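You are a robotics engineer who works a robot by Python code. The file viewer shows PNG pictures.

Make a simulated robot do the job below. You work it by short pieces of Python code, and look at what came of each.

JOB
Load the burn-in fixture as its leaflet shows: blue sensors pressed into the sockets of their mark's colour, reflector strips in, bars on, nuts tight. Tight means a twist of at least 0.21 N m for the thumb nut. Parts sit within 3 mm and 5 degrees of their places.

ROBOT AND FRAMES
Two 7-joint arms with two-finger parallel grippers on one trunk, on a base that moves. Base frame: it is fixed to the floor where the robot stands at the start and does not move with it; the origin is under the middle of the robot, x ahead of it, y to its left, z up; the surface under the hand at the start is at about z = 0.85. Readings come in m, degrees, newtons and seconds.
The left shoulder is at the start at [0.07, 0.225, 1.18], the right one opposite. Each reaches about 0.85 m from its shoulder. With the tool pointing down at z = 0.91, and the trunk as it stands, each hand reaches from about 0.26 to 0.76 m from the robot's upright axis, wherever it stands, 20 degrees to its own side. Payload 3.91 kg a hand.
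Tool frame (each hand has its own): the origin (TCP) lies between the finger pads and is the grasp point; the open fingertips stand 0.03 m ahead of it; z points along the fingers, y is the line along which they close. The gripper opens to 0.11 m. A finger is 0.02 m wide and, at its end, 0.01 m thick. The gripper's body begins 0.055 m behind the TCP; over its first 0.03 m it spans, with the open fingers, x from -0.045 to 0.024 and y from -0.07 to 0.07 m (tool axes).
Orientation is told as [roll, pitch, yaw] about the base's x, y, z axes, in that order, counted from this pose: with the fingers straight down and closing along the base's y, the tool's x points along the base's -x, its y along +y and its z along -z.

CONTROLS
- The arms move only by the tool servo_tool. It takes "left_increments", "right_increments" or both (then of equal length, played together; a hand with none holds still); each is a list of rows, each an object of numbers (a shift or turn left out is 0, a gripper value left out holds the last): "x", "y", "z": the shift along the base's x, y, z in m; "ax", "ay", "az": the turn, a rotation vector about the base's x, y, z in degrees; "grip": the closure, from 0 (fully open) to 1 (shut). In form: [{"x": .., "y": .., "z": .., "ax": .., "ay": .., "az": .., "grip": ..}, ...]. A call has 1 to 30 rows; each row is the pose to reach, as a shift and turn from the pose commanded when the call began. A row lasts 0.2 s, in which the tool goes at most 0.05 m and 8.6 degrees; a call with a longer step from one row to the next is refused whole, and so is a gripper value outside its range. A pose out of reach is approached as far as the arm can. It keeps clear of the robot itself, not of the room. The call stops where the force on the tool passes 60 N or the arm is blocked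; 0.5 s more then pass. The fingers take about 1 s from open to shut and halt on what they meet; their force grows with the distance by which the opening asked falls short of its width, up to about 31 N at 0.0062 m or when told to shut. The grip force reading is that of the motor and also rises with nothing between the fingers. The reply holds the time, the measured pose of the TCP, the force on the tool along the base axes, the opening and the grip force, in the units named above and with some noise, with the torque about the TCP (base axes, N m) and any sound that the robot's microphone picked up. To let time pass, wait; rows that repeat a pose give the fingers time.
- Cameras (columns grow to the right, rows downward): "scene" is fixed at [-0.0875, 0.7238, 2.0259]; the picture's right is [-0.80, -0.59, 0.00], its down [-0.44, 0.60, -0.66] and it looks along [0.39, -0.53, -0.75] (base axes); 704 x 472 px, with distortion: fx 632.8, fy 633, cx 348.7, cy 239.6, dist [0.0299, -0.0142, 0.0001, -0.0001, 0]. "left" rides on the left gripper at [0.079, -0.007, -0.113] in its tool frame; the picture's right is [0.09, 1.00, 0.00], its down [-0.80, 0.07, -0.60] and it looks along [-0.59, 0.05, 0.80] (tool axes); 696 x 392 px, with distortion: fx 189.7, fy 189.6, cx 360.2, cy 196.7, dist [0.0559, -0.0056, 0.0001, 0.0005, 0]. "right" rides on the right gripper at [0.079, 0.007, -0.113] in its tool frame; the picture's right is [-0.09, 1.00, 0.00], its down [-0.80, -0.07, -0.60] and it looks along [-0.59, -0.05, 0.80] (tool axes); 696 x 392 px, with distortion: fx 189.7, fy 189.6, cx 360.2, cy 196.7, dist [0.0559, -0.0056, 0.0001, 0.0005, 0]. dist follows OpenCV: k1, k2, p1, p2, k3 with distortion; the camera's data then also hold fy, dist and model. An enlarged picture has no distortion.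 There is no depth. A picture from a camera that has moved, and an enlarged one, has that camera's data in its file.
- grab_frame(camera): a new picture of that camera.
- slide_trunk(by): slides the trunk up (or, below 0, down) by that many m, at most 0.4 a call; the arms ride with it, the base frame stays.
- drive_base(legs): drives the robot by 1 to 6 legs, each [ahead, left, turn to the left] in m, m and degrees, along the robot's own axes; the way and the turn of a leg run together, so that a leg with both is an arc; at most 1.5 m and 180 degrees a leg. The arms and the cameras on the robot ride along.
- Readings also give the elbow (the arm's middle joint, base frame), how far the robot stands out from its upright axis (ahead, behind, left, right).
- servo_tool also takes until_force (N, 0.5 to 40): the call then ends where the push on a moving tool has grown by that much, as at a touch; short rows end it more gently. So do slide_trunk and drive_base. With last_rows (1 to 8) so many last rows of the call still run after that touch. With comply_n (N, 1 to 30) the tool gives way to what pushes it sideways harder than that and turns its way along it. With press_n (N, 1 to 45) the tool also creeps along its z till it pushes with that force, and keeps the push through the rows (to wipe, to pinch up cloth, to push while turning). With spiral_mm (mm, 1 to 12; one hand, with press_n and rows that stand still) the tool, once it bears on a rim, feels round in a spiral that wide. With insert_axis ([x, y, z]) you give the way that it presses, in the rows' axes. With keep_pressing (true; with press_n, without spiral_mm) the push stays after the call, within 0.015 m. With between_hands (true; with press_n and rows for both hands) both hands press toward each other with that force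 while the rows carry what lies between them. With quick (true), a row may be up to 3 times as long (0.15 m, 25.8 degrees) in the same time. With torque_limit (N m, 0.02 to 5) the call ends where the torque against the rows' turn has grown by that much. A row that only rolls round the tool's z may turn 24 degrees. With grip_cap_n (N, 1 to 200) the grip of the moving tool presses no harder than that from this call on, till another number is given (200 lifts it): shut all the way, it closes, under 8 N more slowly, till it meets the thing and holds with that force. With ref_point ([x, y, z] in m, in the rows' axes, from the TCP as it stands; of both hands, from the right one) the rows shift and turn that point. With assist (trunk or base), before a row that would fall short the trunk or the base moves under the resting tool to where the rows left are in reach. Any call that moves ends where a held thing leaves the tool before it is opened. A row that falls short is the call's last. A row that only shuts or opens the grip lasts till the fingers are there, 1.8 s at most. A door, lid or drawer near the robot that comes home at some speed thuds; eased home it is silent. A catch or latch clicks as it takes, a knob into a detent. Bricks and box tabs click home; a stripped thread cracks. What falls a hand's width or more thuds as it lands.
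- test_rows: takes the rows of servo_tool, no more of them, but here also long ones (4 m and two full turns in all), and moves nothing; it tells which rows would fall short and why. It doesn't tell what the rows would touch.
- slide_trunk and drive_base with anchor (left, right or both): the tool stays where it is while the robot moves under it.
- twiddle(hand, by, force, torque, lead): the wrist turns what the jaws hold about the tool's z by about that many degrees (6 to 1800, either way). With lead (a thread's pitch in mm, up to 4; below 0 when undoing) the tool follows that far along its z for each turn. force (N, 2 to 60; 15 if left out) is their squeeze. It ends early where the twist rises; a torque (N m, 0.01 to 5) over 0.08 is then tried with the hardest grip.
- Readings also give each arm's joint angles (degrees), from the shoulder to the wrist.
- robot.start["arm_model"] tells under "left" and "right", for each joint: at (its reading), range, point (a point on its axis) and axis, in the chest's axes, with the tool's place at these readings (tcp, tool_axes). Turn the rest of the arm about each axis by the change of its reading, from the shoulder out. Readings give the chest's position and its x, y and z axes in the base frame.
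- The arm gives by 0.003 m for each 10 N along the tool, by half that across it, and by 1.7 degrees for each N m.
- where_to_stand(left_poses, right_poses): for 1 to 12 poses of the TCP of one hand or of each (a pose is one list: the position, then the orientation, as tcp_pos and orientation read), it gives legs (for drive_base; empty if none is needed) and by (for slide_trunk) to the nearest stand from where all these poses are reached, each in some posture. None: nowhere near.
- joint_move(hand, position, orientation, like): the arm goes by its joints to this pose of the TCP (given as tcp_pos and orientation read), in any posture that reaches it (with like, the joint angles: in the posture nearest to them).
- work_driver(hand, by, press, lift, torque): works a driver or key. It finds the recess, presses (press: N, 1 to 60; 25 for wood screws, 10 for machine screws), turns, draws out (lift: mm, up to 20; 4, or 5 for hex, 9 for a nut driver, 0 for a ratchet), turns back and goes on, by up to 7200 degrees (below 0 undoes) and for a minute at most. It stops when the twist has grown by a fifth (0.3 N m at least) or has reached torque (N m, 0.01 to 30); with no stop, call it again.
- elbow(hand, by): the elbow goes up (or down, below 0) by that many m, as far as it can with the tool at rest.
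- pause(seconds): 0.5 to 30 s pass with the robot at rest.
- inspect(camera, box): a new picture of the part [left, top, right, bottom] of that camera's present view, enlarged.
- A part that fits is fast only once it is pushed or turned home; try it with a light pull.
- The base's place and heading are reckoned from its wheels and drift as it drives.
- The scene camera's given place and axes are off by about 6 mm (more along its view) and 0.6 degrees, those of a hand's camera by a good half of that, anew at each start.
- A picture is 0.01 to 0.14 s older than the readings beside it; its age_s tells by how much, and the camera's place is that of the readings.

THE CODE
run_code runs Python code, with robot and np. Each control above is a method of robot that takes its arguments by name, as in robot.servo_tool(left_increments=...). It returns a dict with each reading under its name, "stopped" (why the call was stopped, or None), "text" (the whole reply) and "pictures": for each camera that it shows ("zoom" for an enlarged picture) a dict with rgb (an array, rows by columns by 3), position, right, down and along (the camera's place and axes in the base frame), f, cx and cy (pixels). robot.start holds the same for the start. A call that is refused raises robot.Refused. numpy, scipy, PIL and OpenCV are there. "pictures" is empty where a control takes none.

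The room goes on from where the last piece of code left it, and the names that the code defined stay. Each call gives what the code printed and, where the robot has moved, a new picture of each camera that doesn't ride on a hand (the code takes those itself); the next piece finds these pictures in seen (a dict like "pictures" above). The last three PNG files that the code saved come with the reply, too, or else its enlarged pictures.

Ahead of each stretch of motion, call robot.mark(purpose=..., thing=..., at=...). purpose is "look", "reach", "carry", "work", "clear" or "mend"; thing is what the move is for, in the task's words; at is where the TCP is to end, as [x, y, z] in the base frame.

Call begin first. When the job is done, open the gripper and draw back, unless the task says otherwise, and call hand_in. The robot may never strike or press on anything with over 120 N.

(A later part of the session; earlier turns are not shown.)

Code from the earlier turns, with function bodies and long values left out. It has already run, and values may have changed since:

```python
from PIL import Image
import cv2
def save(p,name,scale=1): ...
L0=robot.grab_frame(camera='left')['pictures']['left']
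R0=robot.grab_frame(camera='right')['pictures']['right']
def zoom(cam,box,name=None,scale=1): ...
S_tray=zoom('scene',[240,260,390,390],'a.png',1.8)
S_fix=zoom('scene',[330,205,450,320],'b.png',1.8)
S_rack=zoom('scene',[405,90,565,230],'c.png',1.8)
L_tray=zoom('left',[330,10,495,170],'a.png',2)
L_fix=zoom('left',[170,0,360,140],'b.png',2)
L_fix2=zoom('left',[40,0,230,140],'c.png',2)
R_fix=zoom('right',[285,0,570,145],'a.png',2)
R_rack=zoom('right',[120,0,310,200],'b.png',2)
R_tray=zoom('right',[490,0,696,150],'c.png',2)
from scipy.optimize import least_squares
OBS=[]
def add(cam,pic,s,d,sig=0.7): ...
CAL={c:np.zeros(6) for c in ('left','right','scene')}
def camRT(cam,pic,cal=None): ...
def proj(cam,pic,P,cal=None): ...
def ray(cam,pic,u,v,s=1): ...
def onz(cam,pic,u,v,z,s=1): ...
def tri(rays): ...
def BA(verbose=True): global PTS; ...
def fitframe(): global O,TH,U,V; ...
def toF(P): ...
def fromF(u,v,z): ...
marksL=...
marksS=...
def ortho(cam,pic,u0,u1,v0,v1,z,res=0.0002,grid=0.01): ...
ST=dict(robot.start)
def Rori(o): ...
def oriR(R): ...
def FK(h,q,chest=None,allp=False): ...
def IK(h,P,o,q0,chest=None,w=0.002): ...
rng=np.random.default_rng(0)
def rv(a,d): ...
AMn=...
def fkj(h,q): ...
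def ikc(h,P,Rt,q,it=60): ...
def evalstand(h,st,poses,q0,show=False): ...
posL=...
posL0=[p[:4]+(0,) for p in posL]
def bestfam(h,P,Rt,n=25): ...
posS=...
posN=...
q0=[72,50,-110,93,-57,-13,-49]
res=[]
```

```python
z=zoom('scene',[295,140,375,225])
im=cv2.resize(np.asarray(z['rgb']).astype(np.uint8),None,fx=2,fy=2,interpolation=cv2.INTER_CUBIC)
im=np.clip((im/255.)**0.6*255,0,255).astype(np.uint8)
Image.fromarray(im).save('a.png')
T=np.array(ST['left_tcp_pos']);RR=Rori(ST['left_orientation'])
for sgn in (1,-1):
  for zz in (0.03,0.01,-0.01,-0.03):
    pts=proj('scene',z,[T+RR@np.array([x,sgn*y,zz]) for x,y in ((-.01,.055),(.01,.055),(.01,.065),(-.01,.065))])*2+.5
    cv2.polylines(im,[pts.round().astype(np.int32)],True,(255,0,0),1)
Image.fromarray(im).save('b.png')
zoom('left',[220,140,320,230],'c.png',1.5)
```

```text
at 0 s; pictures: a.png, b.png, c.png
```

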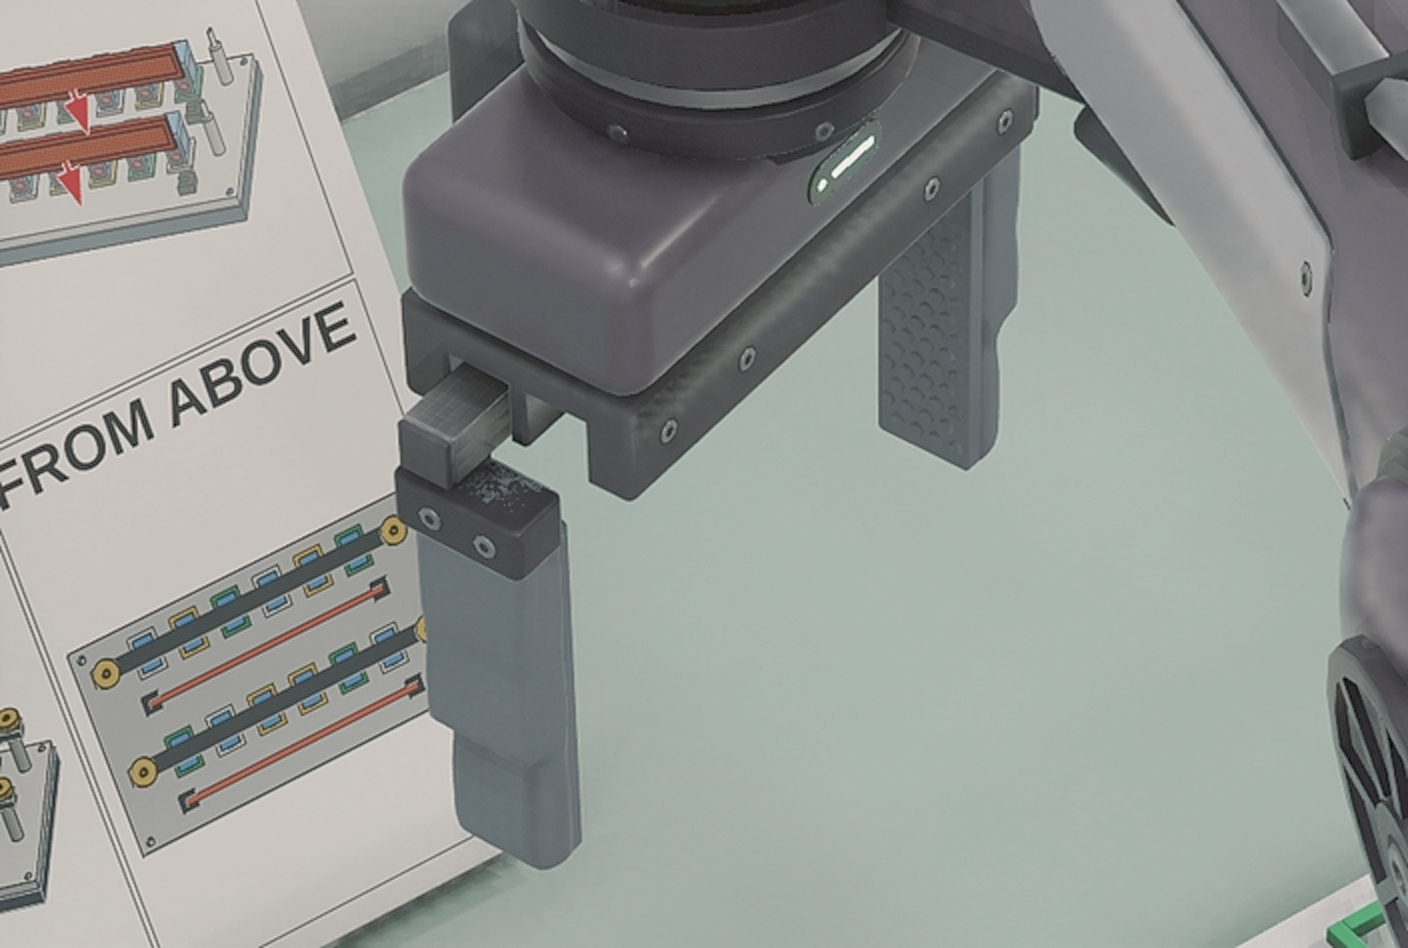

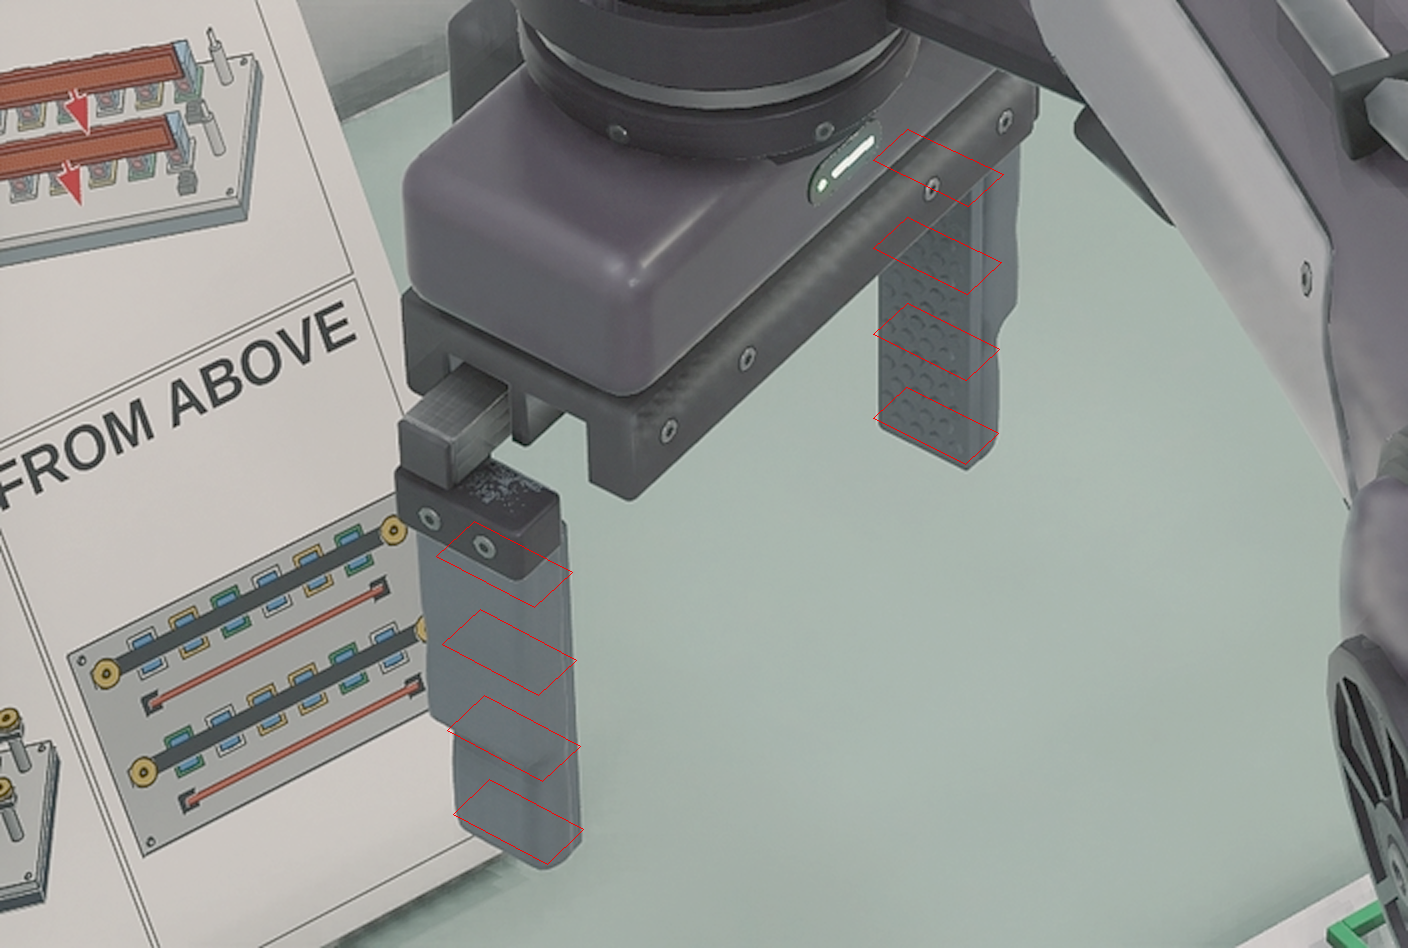

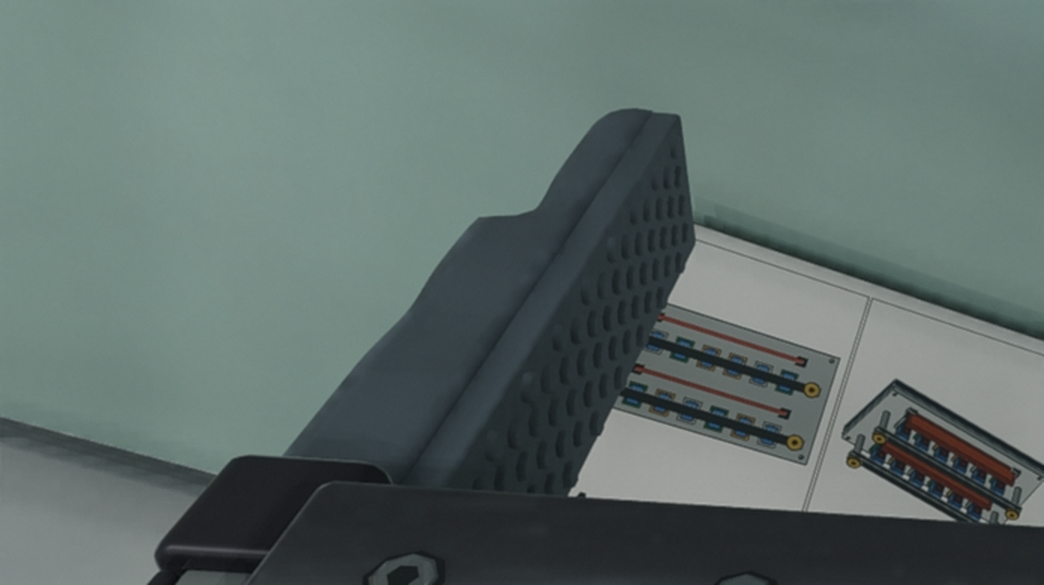

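```python
def upd(r,show=True):
    global ST
    for k,v in r.items():
        if k not in('pictures',): ST[k]=v
    if show: print(r['text'])
    return r
robot.mark(purpose='reach',thing='blue sensor with the white mark',at=[float(x) for x in fromF(.007,.345,.9255)])
r=upd(robot.slide_trunk(by=0.22),False)
r=upd(robot.drive_base(legs=[[0.015,-0.137,-17.6]]))
```

```text
time: 5.2
left_tcp_pos: [0.4251, -0.2388, 1.4208]
left_orientation: [0.4, 0.1, -17.6]
left_force: [0.3, 0.0, -0.2]
left_moment: [0.01, -0.03, 0.01]
left_finger_gap: 0.1099
left_grasp_force: 0.1
left_joint angles: [168.6, 1.9, -143.1, 97.4, -29.1, 72.4, -171.8]
left_elbow: [0.1969, 0.0288, 1.6905]
right_tcp_pos: [0.3031, -0.5494, 1.3937]
right_orientation: [0.3, 0.0, -17.8]
right_force: [0.1, 0.6, 0.4]
right_moment: [0.0, 0.01, -0.01]
right_finger_gap: 0.1102
right_grasp_force: 0.0
right_joint angles: [-9.0, 145.3, 27.7, 106.4, -78.7, 54.5, 131.3]
right_elbow: [-0.0001, -0.5462, 1.6498]
trunk travel left (down, up): [-0.895, 0.045]
robot x, y, heading: [-0.0086, -0.143, -18.2]
stands out: [0.486, 0.265, 0.287, 0.472]
chest position: [-0.0035, -0.1445, 1.4]
chest axes: [[0.9525, -0.3044, -0.0025], [0.3044, 0.9525, 0.0033], [0.0014, -0.0039, 1.0]]
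at 5 s; pictures: scene
```

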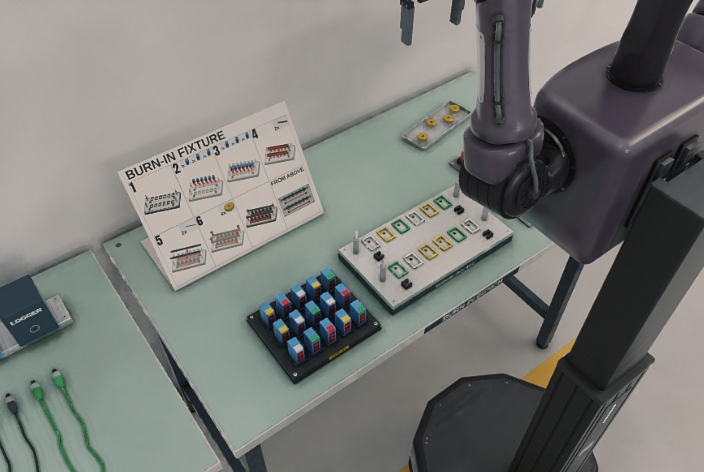

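```python
S_fix1=zoom('scene',[335,170,520,320],'a.png',2)
S_nuts=zoom('scene',[395,90,485,155],'b.png',1.5)
L1=robot.grab_frame(camera='left')['pictures']['left']
R1=robot.grab_frame(camera='right')['pictures']['right']
Image.fromarray(np.vstack([L1['rgb'],R1['rgb']]).astype(np.uint8)).resize((1044,1176),Image.LANCZOS).save('c.png')
```

```text
at 5 s; pictures: a.png, b.png, c.png
```

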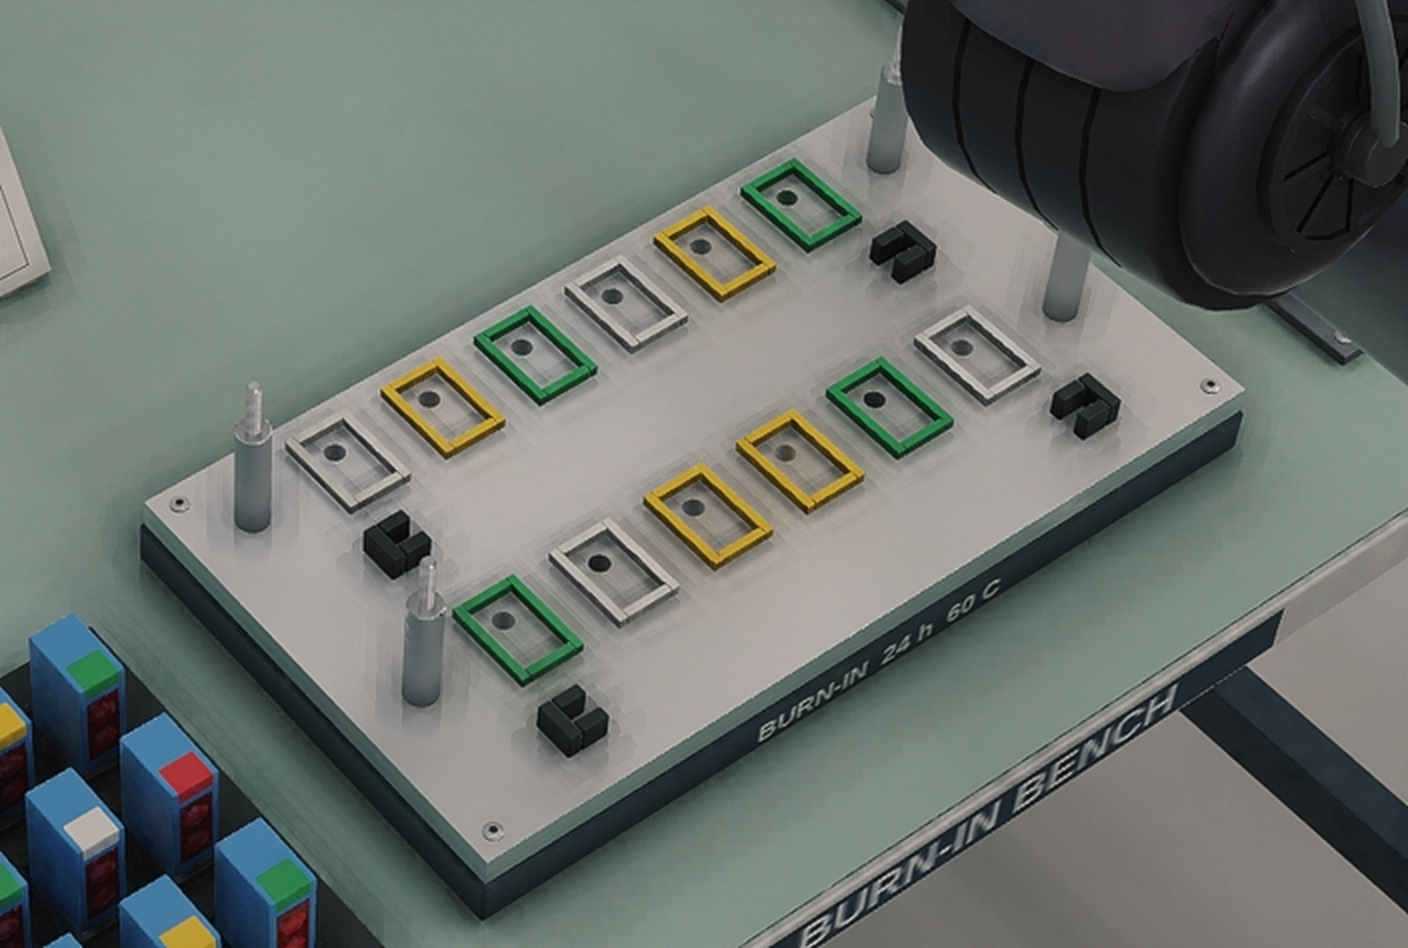

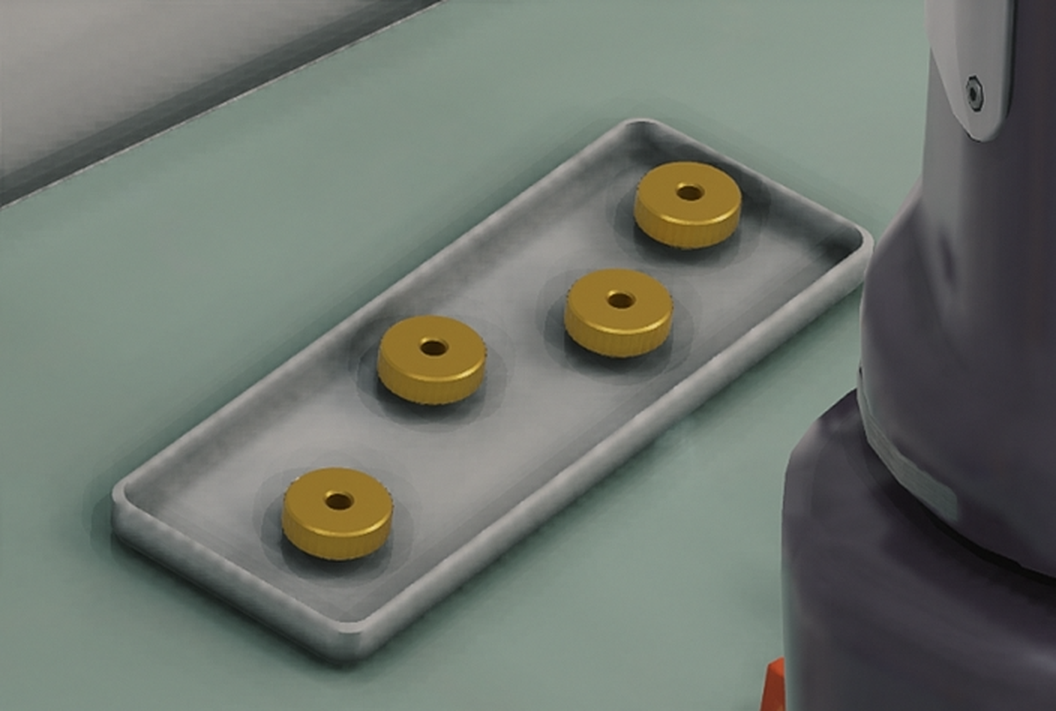

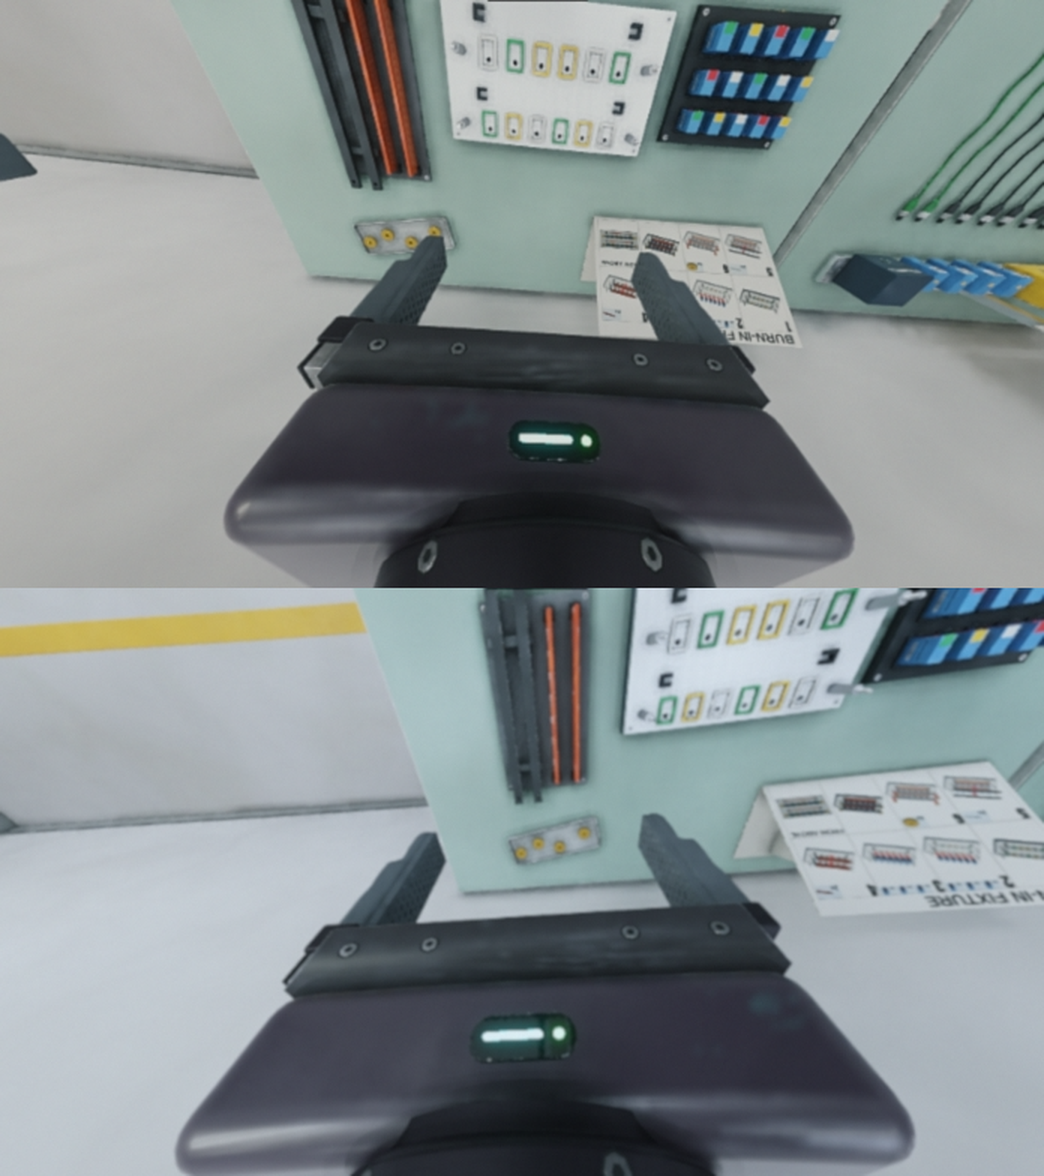

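```python
L1f=zoom('left',[280,0,470,110],'a.png',2)
L1t=zoom('left',[425,0,575,105],'b.png',2)
R1f=zoom('right',[400,0,620,115],'c.png',2)
R1r=zoom('right',[300,0,430,145])
R1n=zoom('right',[320,130,420,195])
L1r=zoom('left',[180,0,310,130])
L1n=zoom('left',[220,125,320,185])
```

```text
at 5 s; pictures: a.png, b.png, c.png
```

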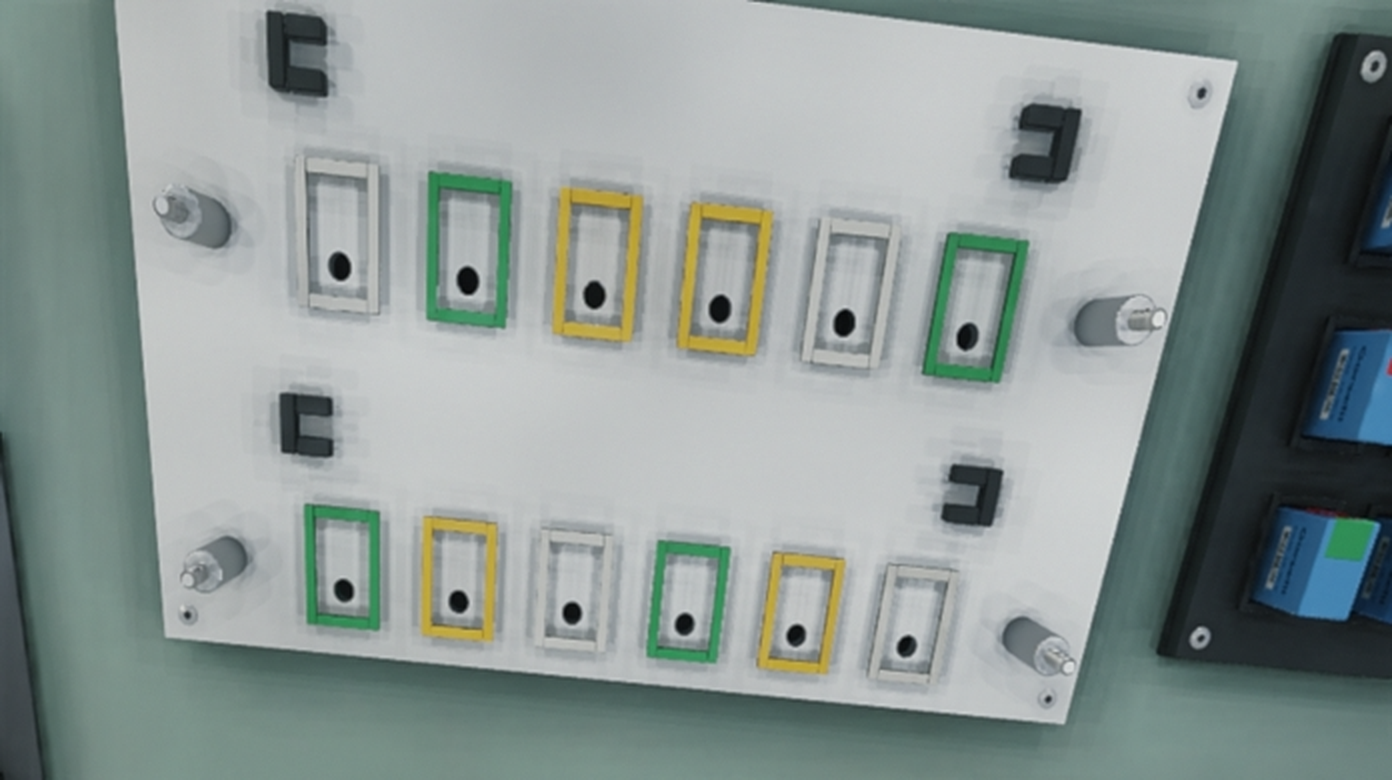

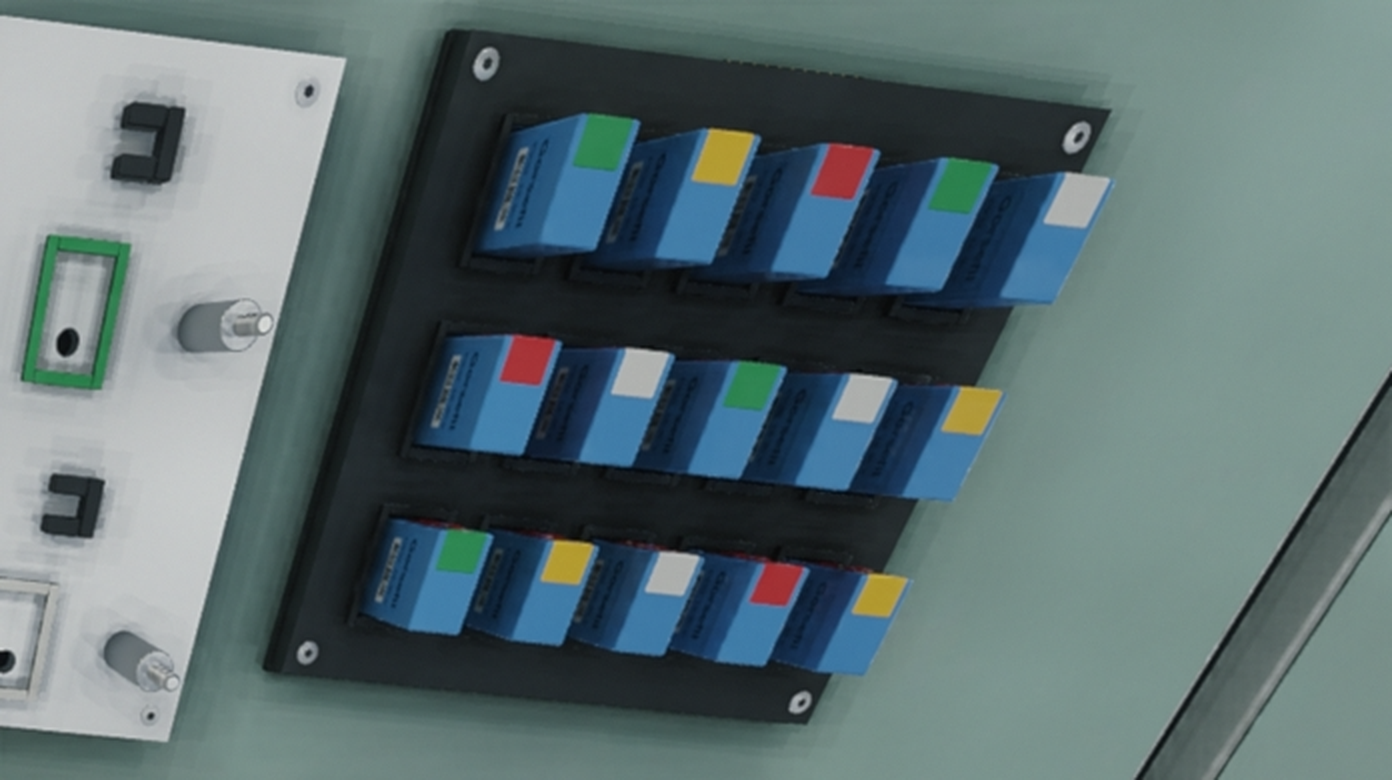

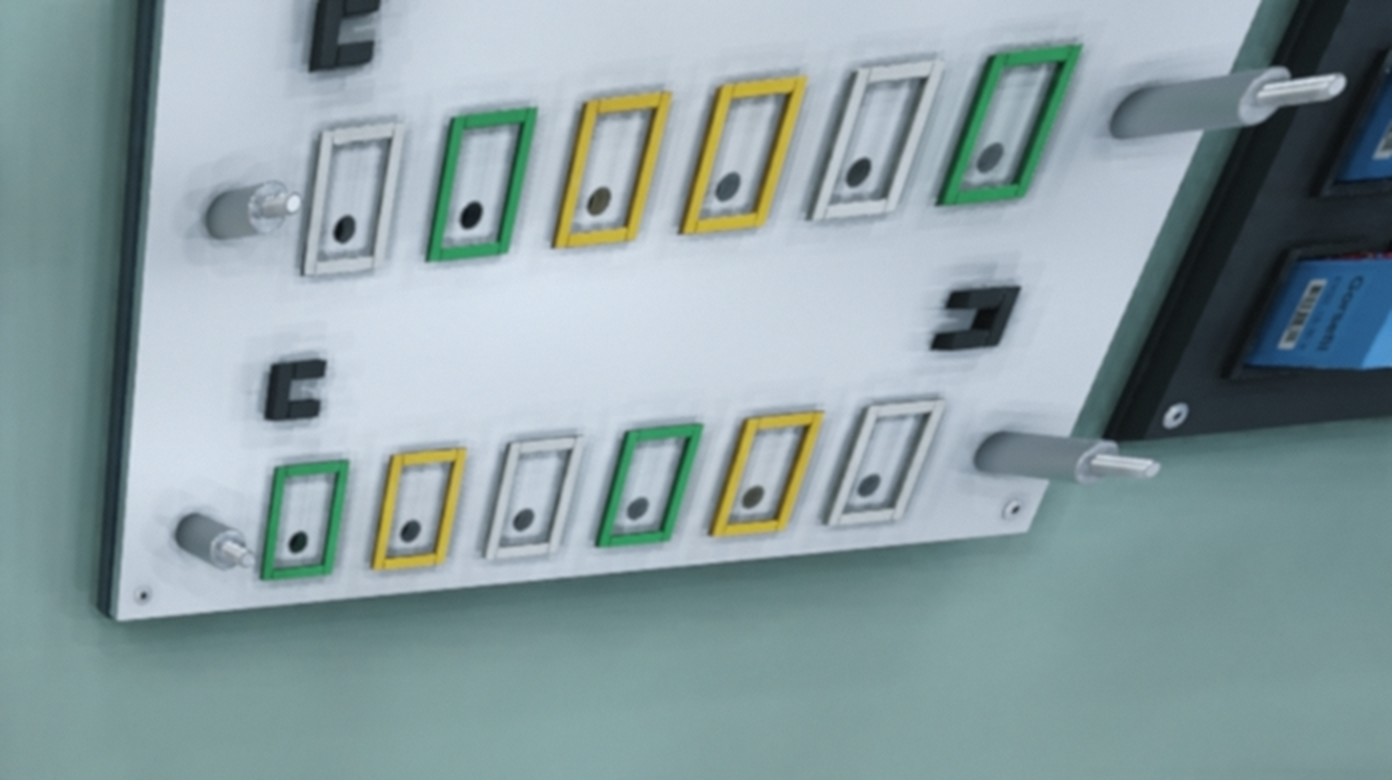

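```python
for o in OBS: o[1].setdefault('stand',0)
def tag(k,*ps):
    for p in ps: p['stand']=k
tag(0,S_fix1,S_nuts,S_tray,S_fix,S_rack,L0,R0,L_tray,L_fix,L_fix2,R_fix,R_rack,R_tray); tag(1,L1f,L1t,R1f,R1r,R1n,L1r,L1n,L1,R1)
add('scene',S_fix1,2,dict(B1=(334,452),B2=(429,399),B3=(521,347),B4=(612,296),B5=(700,246),B6=(787,198),F1=(503,621),F2=(599,563),F3=(693,507),F4=(785,453),F5=(874,399),F6=(962,348),sBL=(179,503),sFL=(493,830),sFR=(1210,385),tBL=(253,385),tFL=(429,561)))
add('scene',S_nuts,1.5,dict(n1=(339,500),n2=(433,346),n3=(621,299),n4=(690,191)))
add('left',L1f,2,dict(F6=(339,266),F5=(467,280),F4=(594,295),F3=(720,309),F2=(844,323),F1=(967,336),B6=(344,590),B5=(458,601),B4=(572,613),B3=(684,624),B2=(796,635),B1=(906,646),sFL=(1200,93),sBL=(1047,699),sBR=(187,615),tFL=(1158,319),tFR=(162,205),tBL=(1068,666),tBR=(188,579),yBR=(1200,637),yFR=(1373,66)))
add('left',L1t,2,dict(yFR=(486,63),yFL=(1076,136),yBR=(307,652),yBL=(799,702)))
add('right',R1f,2,dict(F6=(345,229),F5=(471,215),F4=(599,201),F3=(728,186),F2=(858,172),F1=(990,157),B6=(298,542),B5=(410,531),B4=(523,520),B3=(637,508),B2=(752,496),B1=(868,485),sBL=(1015,509),sBR=(143,595),tFR=(293,203),tBR=(248,559),tFL=(1338,85),tBL=(1153,467),yBR=(1175,415)))
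add('left',L_tray,2,{'k'+k:v for k,v in marksL.items()},1.0)
add('scene',S_tray,1.8,{'k'+k:v for k,v in marksS.items()},1.0)
add('left',L1t,2,{'k'+k:v for k,v in dict(f5=(604,142),f4=(724,157),f3=(841,172),f2=(959,186),f1=(1076,200),m5=(528,360),m4=(642,373),m3=(753,386),m2=(863,398),m1=(972,411),b5=(461,551),b4=(568,562),b3=(673,573),b2=(777,584),b1=(879,595)).items()},1.0)
FR={0:np.array([O[0],O[1],TH]),1:np.array([O[0],O[1],TH])}
PF={n:toF(p) for n,p in PTS.items()}
SHOT={}
def F2W(P,fr):
    P=np.asarray(P,float);c,s=np.cos(fr[2]),np.sin(fr[2])
    return np.stack([fr[0]+c*P[...,0]-s*P[...,1],fr[1]+s*P[...,0]+c*P[...,1],P[...,2]],-1)
def W2F(P,fr):
    P=np.asarray(P,float);c,s=np.cos(fr[2]),np.sin(fr[2]);x=P[...,0]-fr[0];y=P[...,1]-fr[1]
    return np.stack([c*x+s*y,-s*x+c*y,P[...,2]],-1)
def shotkey(cam,pic): return (cam,)+tuple(np.round(pic['position'],4))
def calof(cam,pic): return CAL[cam]+SHOT.get(shotkey(cam,pic),0)
def projF(cam,pic,P): return proj(cam,pic,F2W(P,FR[pic['stand']]),calof(cam,pic))
def rayF(cam,pic,u,v,s=1):
    old=CAL[cam]; CAL[cam]=calof(cam,pic); t,d=ray(cam,pic,u,v,s); CAL[cam]=old
    fr=FR[pic['stand']]; a=W2F(t,fr); return a,W2F(t+d,fr)-a
def onzF(cam,pic,u,v,z,s=1):
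    t,d=rayF(cam,pic,u,v,s); return t+d*(z-t[2])/d[2]
def BA2(verbose=1):
    names=sorted({o[2] for o in OBS}); names=[n for n in names if len({shotkey(o[0],o[1]) for o in OBS if o[2]==n})>1]
    for n in names:
        if n not in PF: PF[n]=tri([rayF(o[0],o[1],o[3],o[4]) for o in OBS if o[2]==n])
    cams=['left','right','scene']; ob=[o for o in OBS if o[2] in names]
    G={}
    for o in ob: G.setdefault(id(o[1]),[]).append(o)
    ob=[o for g in G.values() for o in g]
    G=[(g[0][0],g[0][1],np.array([names.index(o[2]) for o in g]),np.array([o[3:5] for o in g]),np.array([[o[5]] for o in g])) for g in G.values()]
    shots=sorted({shotkey(o[0],o[1]) for o in ob if o[0]!='scene'}); sts=sorted(FR)
    sg=np.array([[np.radians(.25)]*3+[.002]*3]*2+[[np.radians(.45)]*3+[.004,.004,.007]]); ss=np.array([np.radians(.08)]*3+[.0003]*3)
    hn=[n for n in names if n[0] in 'BF' and n[1:].isdigit()]; hi=[names.index(n) for n in hn]
    hp=np.array([[.051 if n[0]=='B' else -.051,.046*(3.5-int(n[1]))] for n in hn])
    a=18;b=a+3*len(sts);c_=b+6*len(shots)
    def f(x):
        c=x[:a].reshape(3,6);fr=x[a:b].reshape(-1,3);sh=x[b:c_].reshape(-1,6);P=x[c_:].reshape(-1,3);r=[]
        for cam,pic,ix,uv,sig in G:
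            cal=c[cams.index(cam)]+(0 if cam=='scene' else sh[shots.index(shotkey(cam,pic))])
            r.append(((proj(cam,pic,F2W(P[ix],fr[sts.index(pic['stand'])]),cal)-uv)/sig).ravel())
        return np.concatenate(r+[(c/sg).ravel(),(sh/ss).ravel(),((P[hi,:2]-hp)/.0001).ravel(),(P[hi,2]-P[hi,2].mean())/.0001])
    x0=np.concatenate([np.ravel([CAL[c] for c in cams]),np.ravel([FR[k] for k in sts]),np.ravel([SHOT.get(k,np.zeros(6)) for k in shots]),np.ravel([PF[n] for n in names])])
    s=least_squares(f,x0,x_scale=1e-3,loss='soft_l1',f_scale=2,max_nfev=15); x=s.x
    sd=np.sqrt(np.diag(np.linalg.inv(s.jac.T@s.jac)))
    for i,c in enumerate(cams): CAL[c]=x[i*6:i*6+6]
    for i,k in enumerate(sts): FR[k]=x[a+3*i:a+3*i+3]
    for i,k in enumerate(shots): SHOT[k]=x[b+6*i:b+6*i+6]
    for i,n in enumerate(names): PF[n]=x[c_+3*i:c_+3*i+3]
    for c in cams: print(c,np.degrees(CAL[c][:3]),CAL[c][3:])
    for i,k in enumerate(sts): print('stand',k,FR[k][:2],np.degrees(FR[k][2]),'sd',sd[a+3*i:a+3*i+2],np.degrees(sd[a+3*i+2]))
    print('plate z',PF['B1'][2],sd[c_+3*names.index('B1')+2])
    e=np.array([np.linalg.norm(s.fun[2*i:2*i+2])*o[5] for i,o in enumerate(ob)]); print('rms',np.sqrt((e**2).mean()),[(o[0],o[2],round(float(x),1)) for o,x in zip(ob,e) if x>1.5])
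    if verbose>1:
        for k in shots: print(k[0],np.degrees(SHOT[k][:3]),SHOT[k][3:])
        for n in names:
            if n not in hn: print(n,PF[n])
BA2(2)
CUR=1
def W(u,v,z): return F2W([u,v,z],FR[CUR])
def yawW(y): return (np.degrees(FR[CUR][2])+y+180)%360-180
def chestpose(P,R):
    CA=np.array(ST['chest axes']).T; return CA.T@(P-np.array(ST['chest position'])),CA.T@R
q,e,mg,ps=ikc('left',*chestpose(W(.007,.345,1.0),Rori([0,0,yawW(180)])),[80,60,-113,100,-58,-5,-55]); print(q,e,mg)
```

```text
left [0.1432 0.0133 0.0357] [-0.0009  0.     -0.0037]
right [-0.5364 -0.0921 -0.0579] [ 0.001  -0.0004  0.0042]
scene [-0.1801  0.0366  0.2784] [-0.0004 -0.0007 -0.004 ]
stand 0 [ 0.3836 -0.2052] -17.629451966951496 sd [0.002  0.0016] 0.15295660315506784
stand 1 [ 0.383  -0.2077] -17.785743087940077 sd [0.0023 0.0017] 0.16066320964956762
plate z 0.8808140050566907 0.00202174392587208
rms 0.35225908001992384 []
left [0.0333 0.013  0.0091] [ 0.0001 -0.0001 -0.0001]
left [-0.0186 -0.0116 -0.0055] [-0.0001  0.0001 -0.    ]
right [-0.1134 -0.0173  0.0517] [-0.      0.0001  0.0001]
right [ 0.0586  0.0079 -0.0587] [ 0.0001 -0.0001  0.    ]
h1 [ 0.1815 -0.3674  0.8765]
h2 [ 0.1819 -0.4119  0.8755]
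kb1 [-0.0031  0.4249  0.9158]
kb2 [-0.0032  0.3852  0.916 ]
kb3 [-0.0031  0.3455  0.9155]
kb4 [-0.0031  0.3055  0.9155]
kb5 [-0.003   0.2652  0.9153]
kf1 [-0.115   0.4249  0.9159]
kf2 [-0.1151  0.385   0.9159]
kf3 [-0.1148  0.3451  0.9159]
kf4 [-0.1152  0.3055  0.916 ]
kf5 [-0.1152  0.2653  0.9162]
km1 [-0.059   0.4252  0.9158]
km2 [-0.059   0.3856  0.9158]
km3 [-0.0591  0.3454  0.9161]
km4 [-0.0592  0.3055  0.916 ]
km5 [-0.0594  0.2652  0.9156]
n1 [ 0.2921 -0.2639  0.8616]
n2 [ 0.3245 -0.3245  0.8633]
n3 [ 0.3096 -0.3783  0.8635]
n4 [ 0.3343 -0.4263  0.8628]
rk [ 0.1633 -0.2639  0.8527]
sBL [0.0652 0.1781 0.8813]
sBR [ 0.0652 -0.1779  0.8817]
sFL [-0.1232  0.1781  0.8817]
tBL [0.0429 0.1599 0.9552]
tBR [ 0.043  -0.1597  0.9553]
tFL [-0.0591  0.1602  0.9552]
tFR [-0.0589 -0.1598  0.9551]
yBL [0.0391 0.4501 0.8664]
yBR [0.039  0.2401 0.8661]
yFL [-0.1376  0.45    0.8669]
yFR [-0.1372  0.24    0.8666]
[  85.9003   75.0357 -111.7919  101.2001  -64.8516   -5.7531  -65.0165] 8.518136126942707e-17 19.148353825780028
at 5 s; pictures: none, as the robot has not moved
```

```python
qa=np.array(ST['left_joint angles']);CA=np.array(ST['chest axes']).T
tgt=W(.007,.345,1.06)
q,e,mg,ps=ikc('left',*chestpose(tgt,Rori([0,0,yawW(180)])),[80,60,-113,100,-58,-5,-55])
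path=np.array([W2F(np.array(ST['chest position'])+CA@fkj('left',np.radians(qa+(q-qa)*t))[0],FR[1]) for t in np.linspace(0,1,7)]); print(q,path)
if path[:,0].max()<0.17:
    r=upd(robot.joint_move(hand='left',position=[float(x) for x in tgt],orientation=[0,0,float(yawW(180))],like=[float(x) for x in q]))
    L2=robot.grab_frame(camera='left')['pictures']['left']; tag(1,L2); save(L2,'a.png',2)
```

```text
[  99.8445   78.1403 -116.117   106.3284  -73.5921   -2.5067  -62.7262] [[ 0.0465 -0.0147  1.4231]
 [ 0.0812  0.0006  1.382 ]
 [ 0.1112  0.0345  1.332 ]
 [ 0.1285  0.0888  1.2696]
 [ 0.1226  0.1619  1.1966]
 [ 0.0836  0.2496  1.1219]
 [ 0.007   0.345   1.06  ]]
time: 8.4
left_tcp_pos: [0.4963, 0.1188, 1.0587]
left_orientation: [0.0, 0.1, 162.2]
left_force: [-0.7, 0.4, -0.2]
left_moment: [0.01, 0.02, 0.02]
left_finger_gap: 0.1099
left_grasp_force: 0.0
left_joint angles: [96.8, 78.6, -112.3, 106.9, -74.5, -3.3, -62.6]
left_elbow: [0.2874, 0.3059, 1.4024]
right_tcp_pos: [0.3056, -0.5448, 1.3956]
right_orientation: [0.0, 0.2, -17.6]
right_force: [0.1, 0.1, -0.8]
right_moment: [0.04, 0.03, 0.0]
right_finger_gap: 0.1102
right_grasp_force: 0.0
right_joint angles: [-9.1, 145.3, 27.6, 106.3, -78.7, 54.4, 131.1]
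right_elbow: [-0.0011, -0.5487, 1.6479]
trunk travel left (down, up): [-0.895, 0.045]
robot x, y, heading: [-0.0085, -0.1427, -18.2]
stands out: [0.504, 0.265, 0.584, 0.466]
chest position: [-0.0017, -0.1389, 1.4009]
chest axes: [[0.9527, -0.304, -0.0032], [0.304, 0.9527, -0.0006], [0.0033, -0.0004, 1.0]]
at 8 s; pictures: scene, a.png
```

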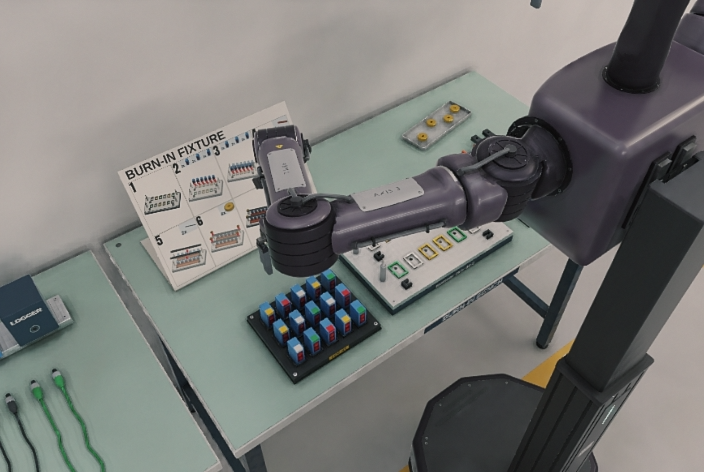

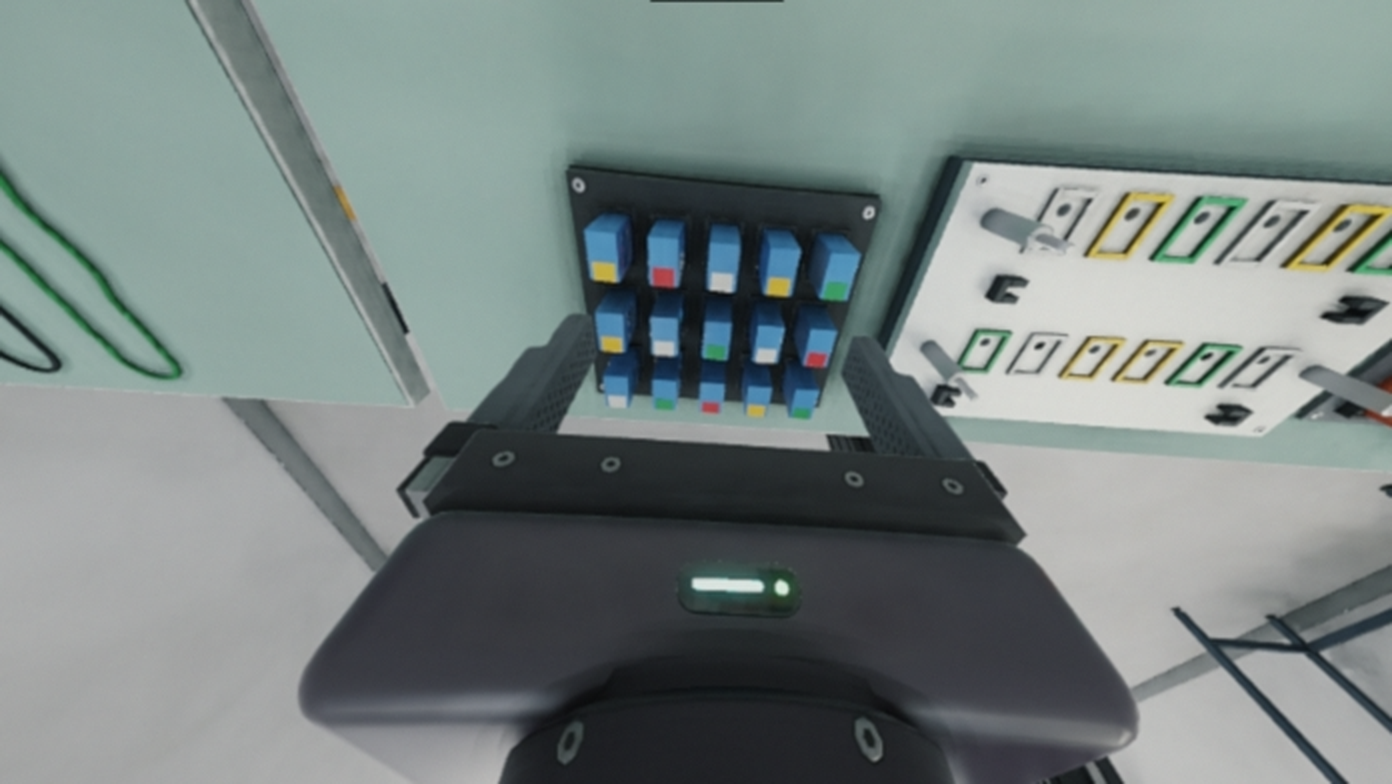

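```python
def Z(cam,box,name=None,s=2):
    z=zoom(cam,box,name,s); z['stand']=0 if cam=='scene' else CUR; z['cam']=cam; return z
def orthoF(cam,pic,u0,u1,v0,v1,z,res=0.0002,grid=0.01,gamma=1):
    us=np.arange(u1,u0,-res); vs=np.arange(v1,v0,-res)
    P=np.stack(np.broadcast_arrays(us[:,None],vs[None,:],z),-1)
    m=projF(cam,pic,P).astype(np.float32)
    im=cv2.remap(np.asarray(pic['rgb']).astype(np.uint8),m[...,0],m[...,1],cv2.INTER_CUBIC)
    if gamma!=1: im=((im/255.)**gamma*255).astype(np.uint8)
    if grid:
        for g in np.arange(np.ceil(u0/grid),u1/grid):
            y=int(round((u1-g*grid)/res)); cv2.line(im,(0,y),(12,y),(255,0,255),1); cv2.putText(im,'%d'%round(g*grid*1000),(14,y+4),0,.35,(255,0,255),1)
            for h in np.arange(np.ceil(v0/grid),v1/grid):
                x=int(round((v1-h*grid)/res)); cv2.circle(im,(x,y),1,(255,0,255),-1)
        for h in np.arange(np.ceil(v0/grid),v1/grid):
            x=int(round((v1-h*grid)/res)); cv2.line(im,(x,0),(x,12),(255,0,255),1); cv2.putText(im,'%d'%round(h*grid*1000),(x-10,24),0,.35,(255,0,255),1)
    return im
def overlay(cam,pic,name,pts=None,s=2,polys=(),gamma=1):
    im=cv2.resize(np.asarray(pic['rgb']).astype(np.uint8),None,fx=s,fy=s,interpolation=cv2.INTER_CUBIC)
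    if gamma!=1: im=((im/255.)**gamma*255).astype(np.uint8)
    for n,p in (PF if pts is None else pts).items():
        u,v=(projF(cam,pic,p)+.5)*s-.5
        if 0<u<im.shape[1] and 0<v<im.shape[0]: cv2.drawMarker(im,(int(round(u)),int(round(v))),(255,0,255),0,7,1)
    for pl in polys:
        cv2.polylines(im,[(((projF(cam,pic,np.array(pl))+.5)*s-.5)*16).round().astype(np.int32)],True,(255,0,255),1,cv2.LINE_AA,4)
    Image.fromarray(im).save(name)
L2t=Z('left',[275,75,450,215]); L2f=Z('left',[440,70,696,225])
overlay('left',L2t,'a.png'); overlay('left',L2f,'b.png')
```

```text
at 8 s; pictures: a.png, b.png
```

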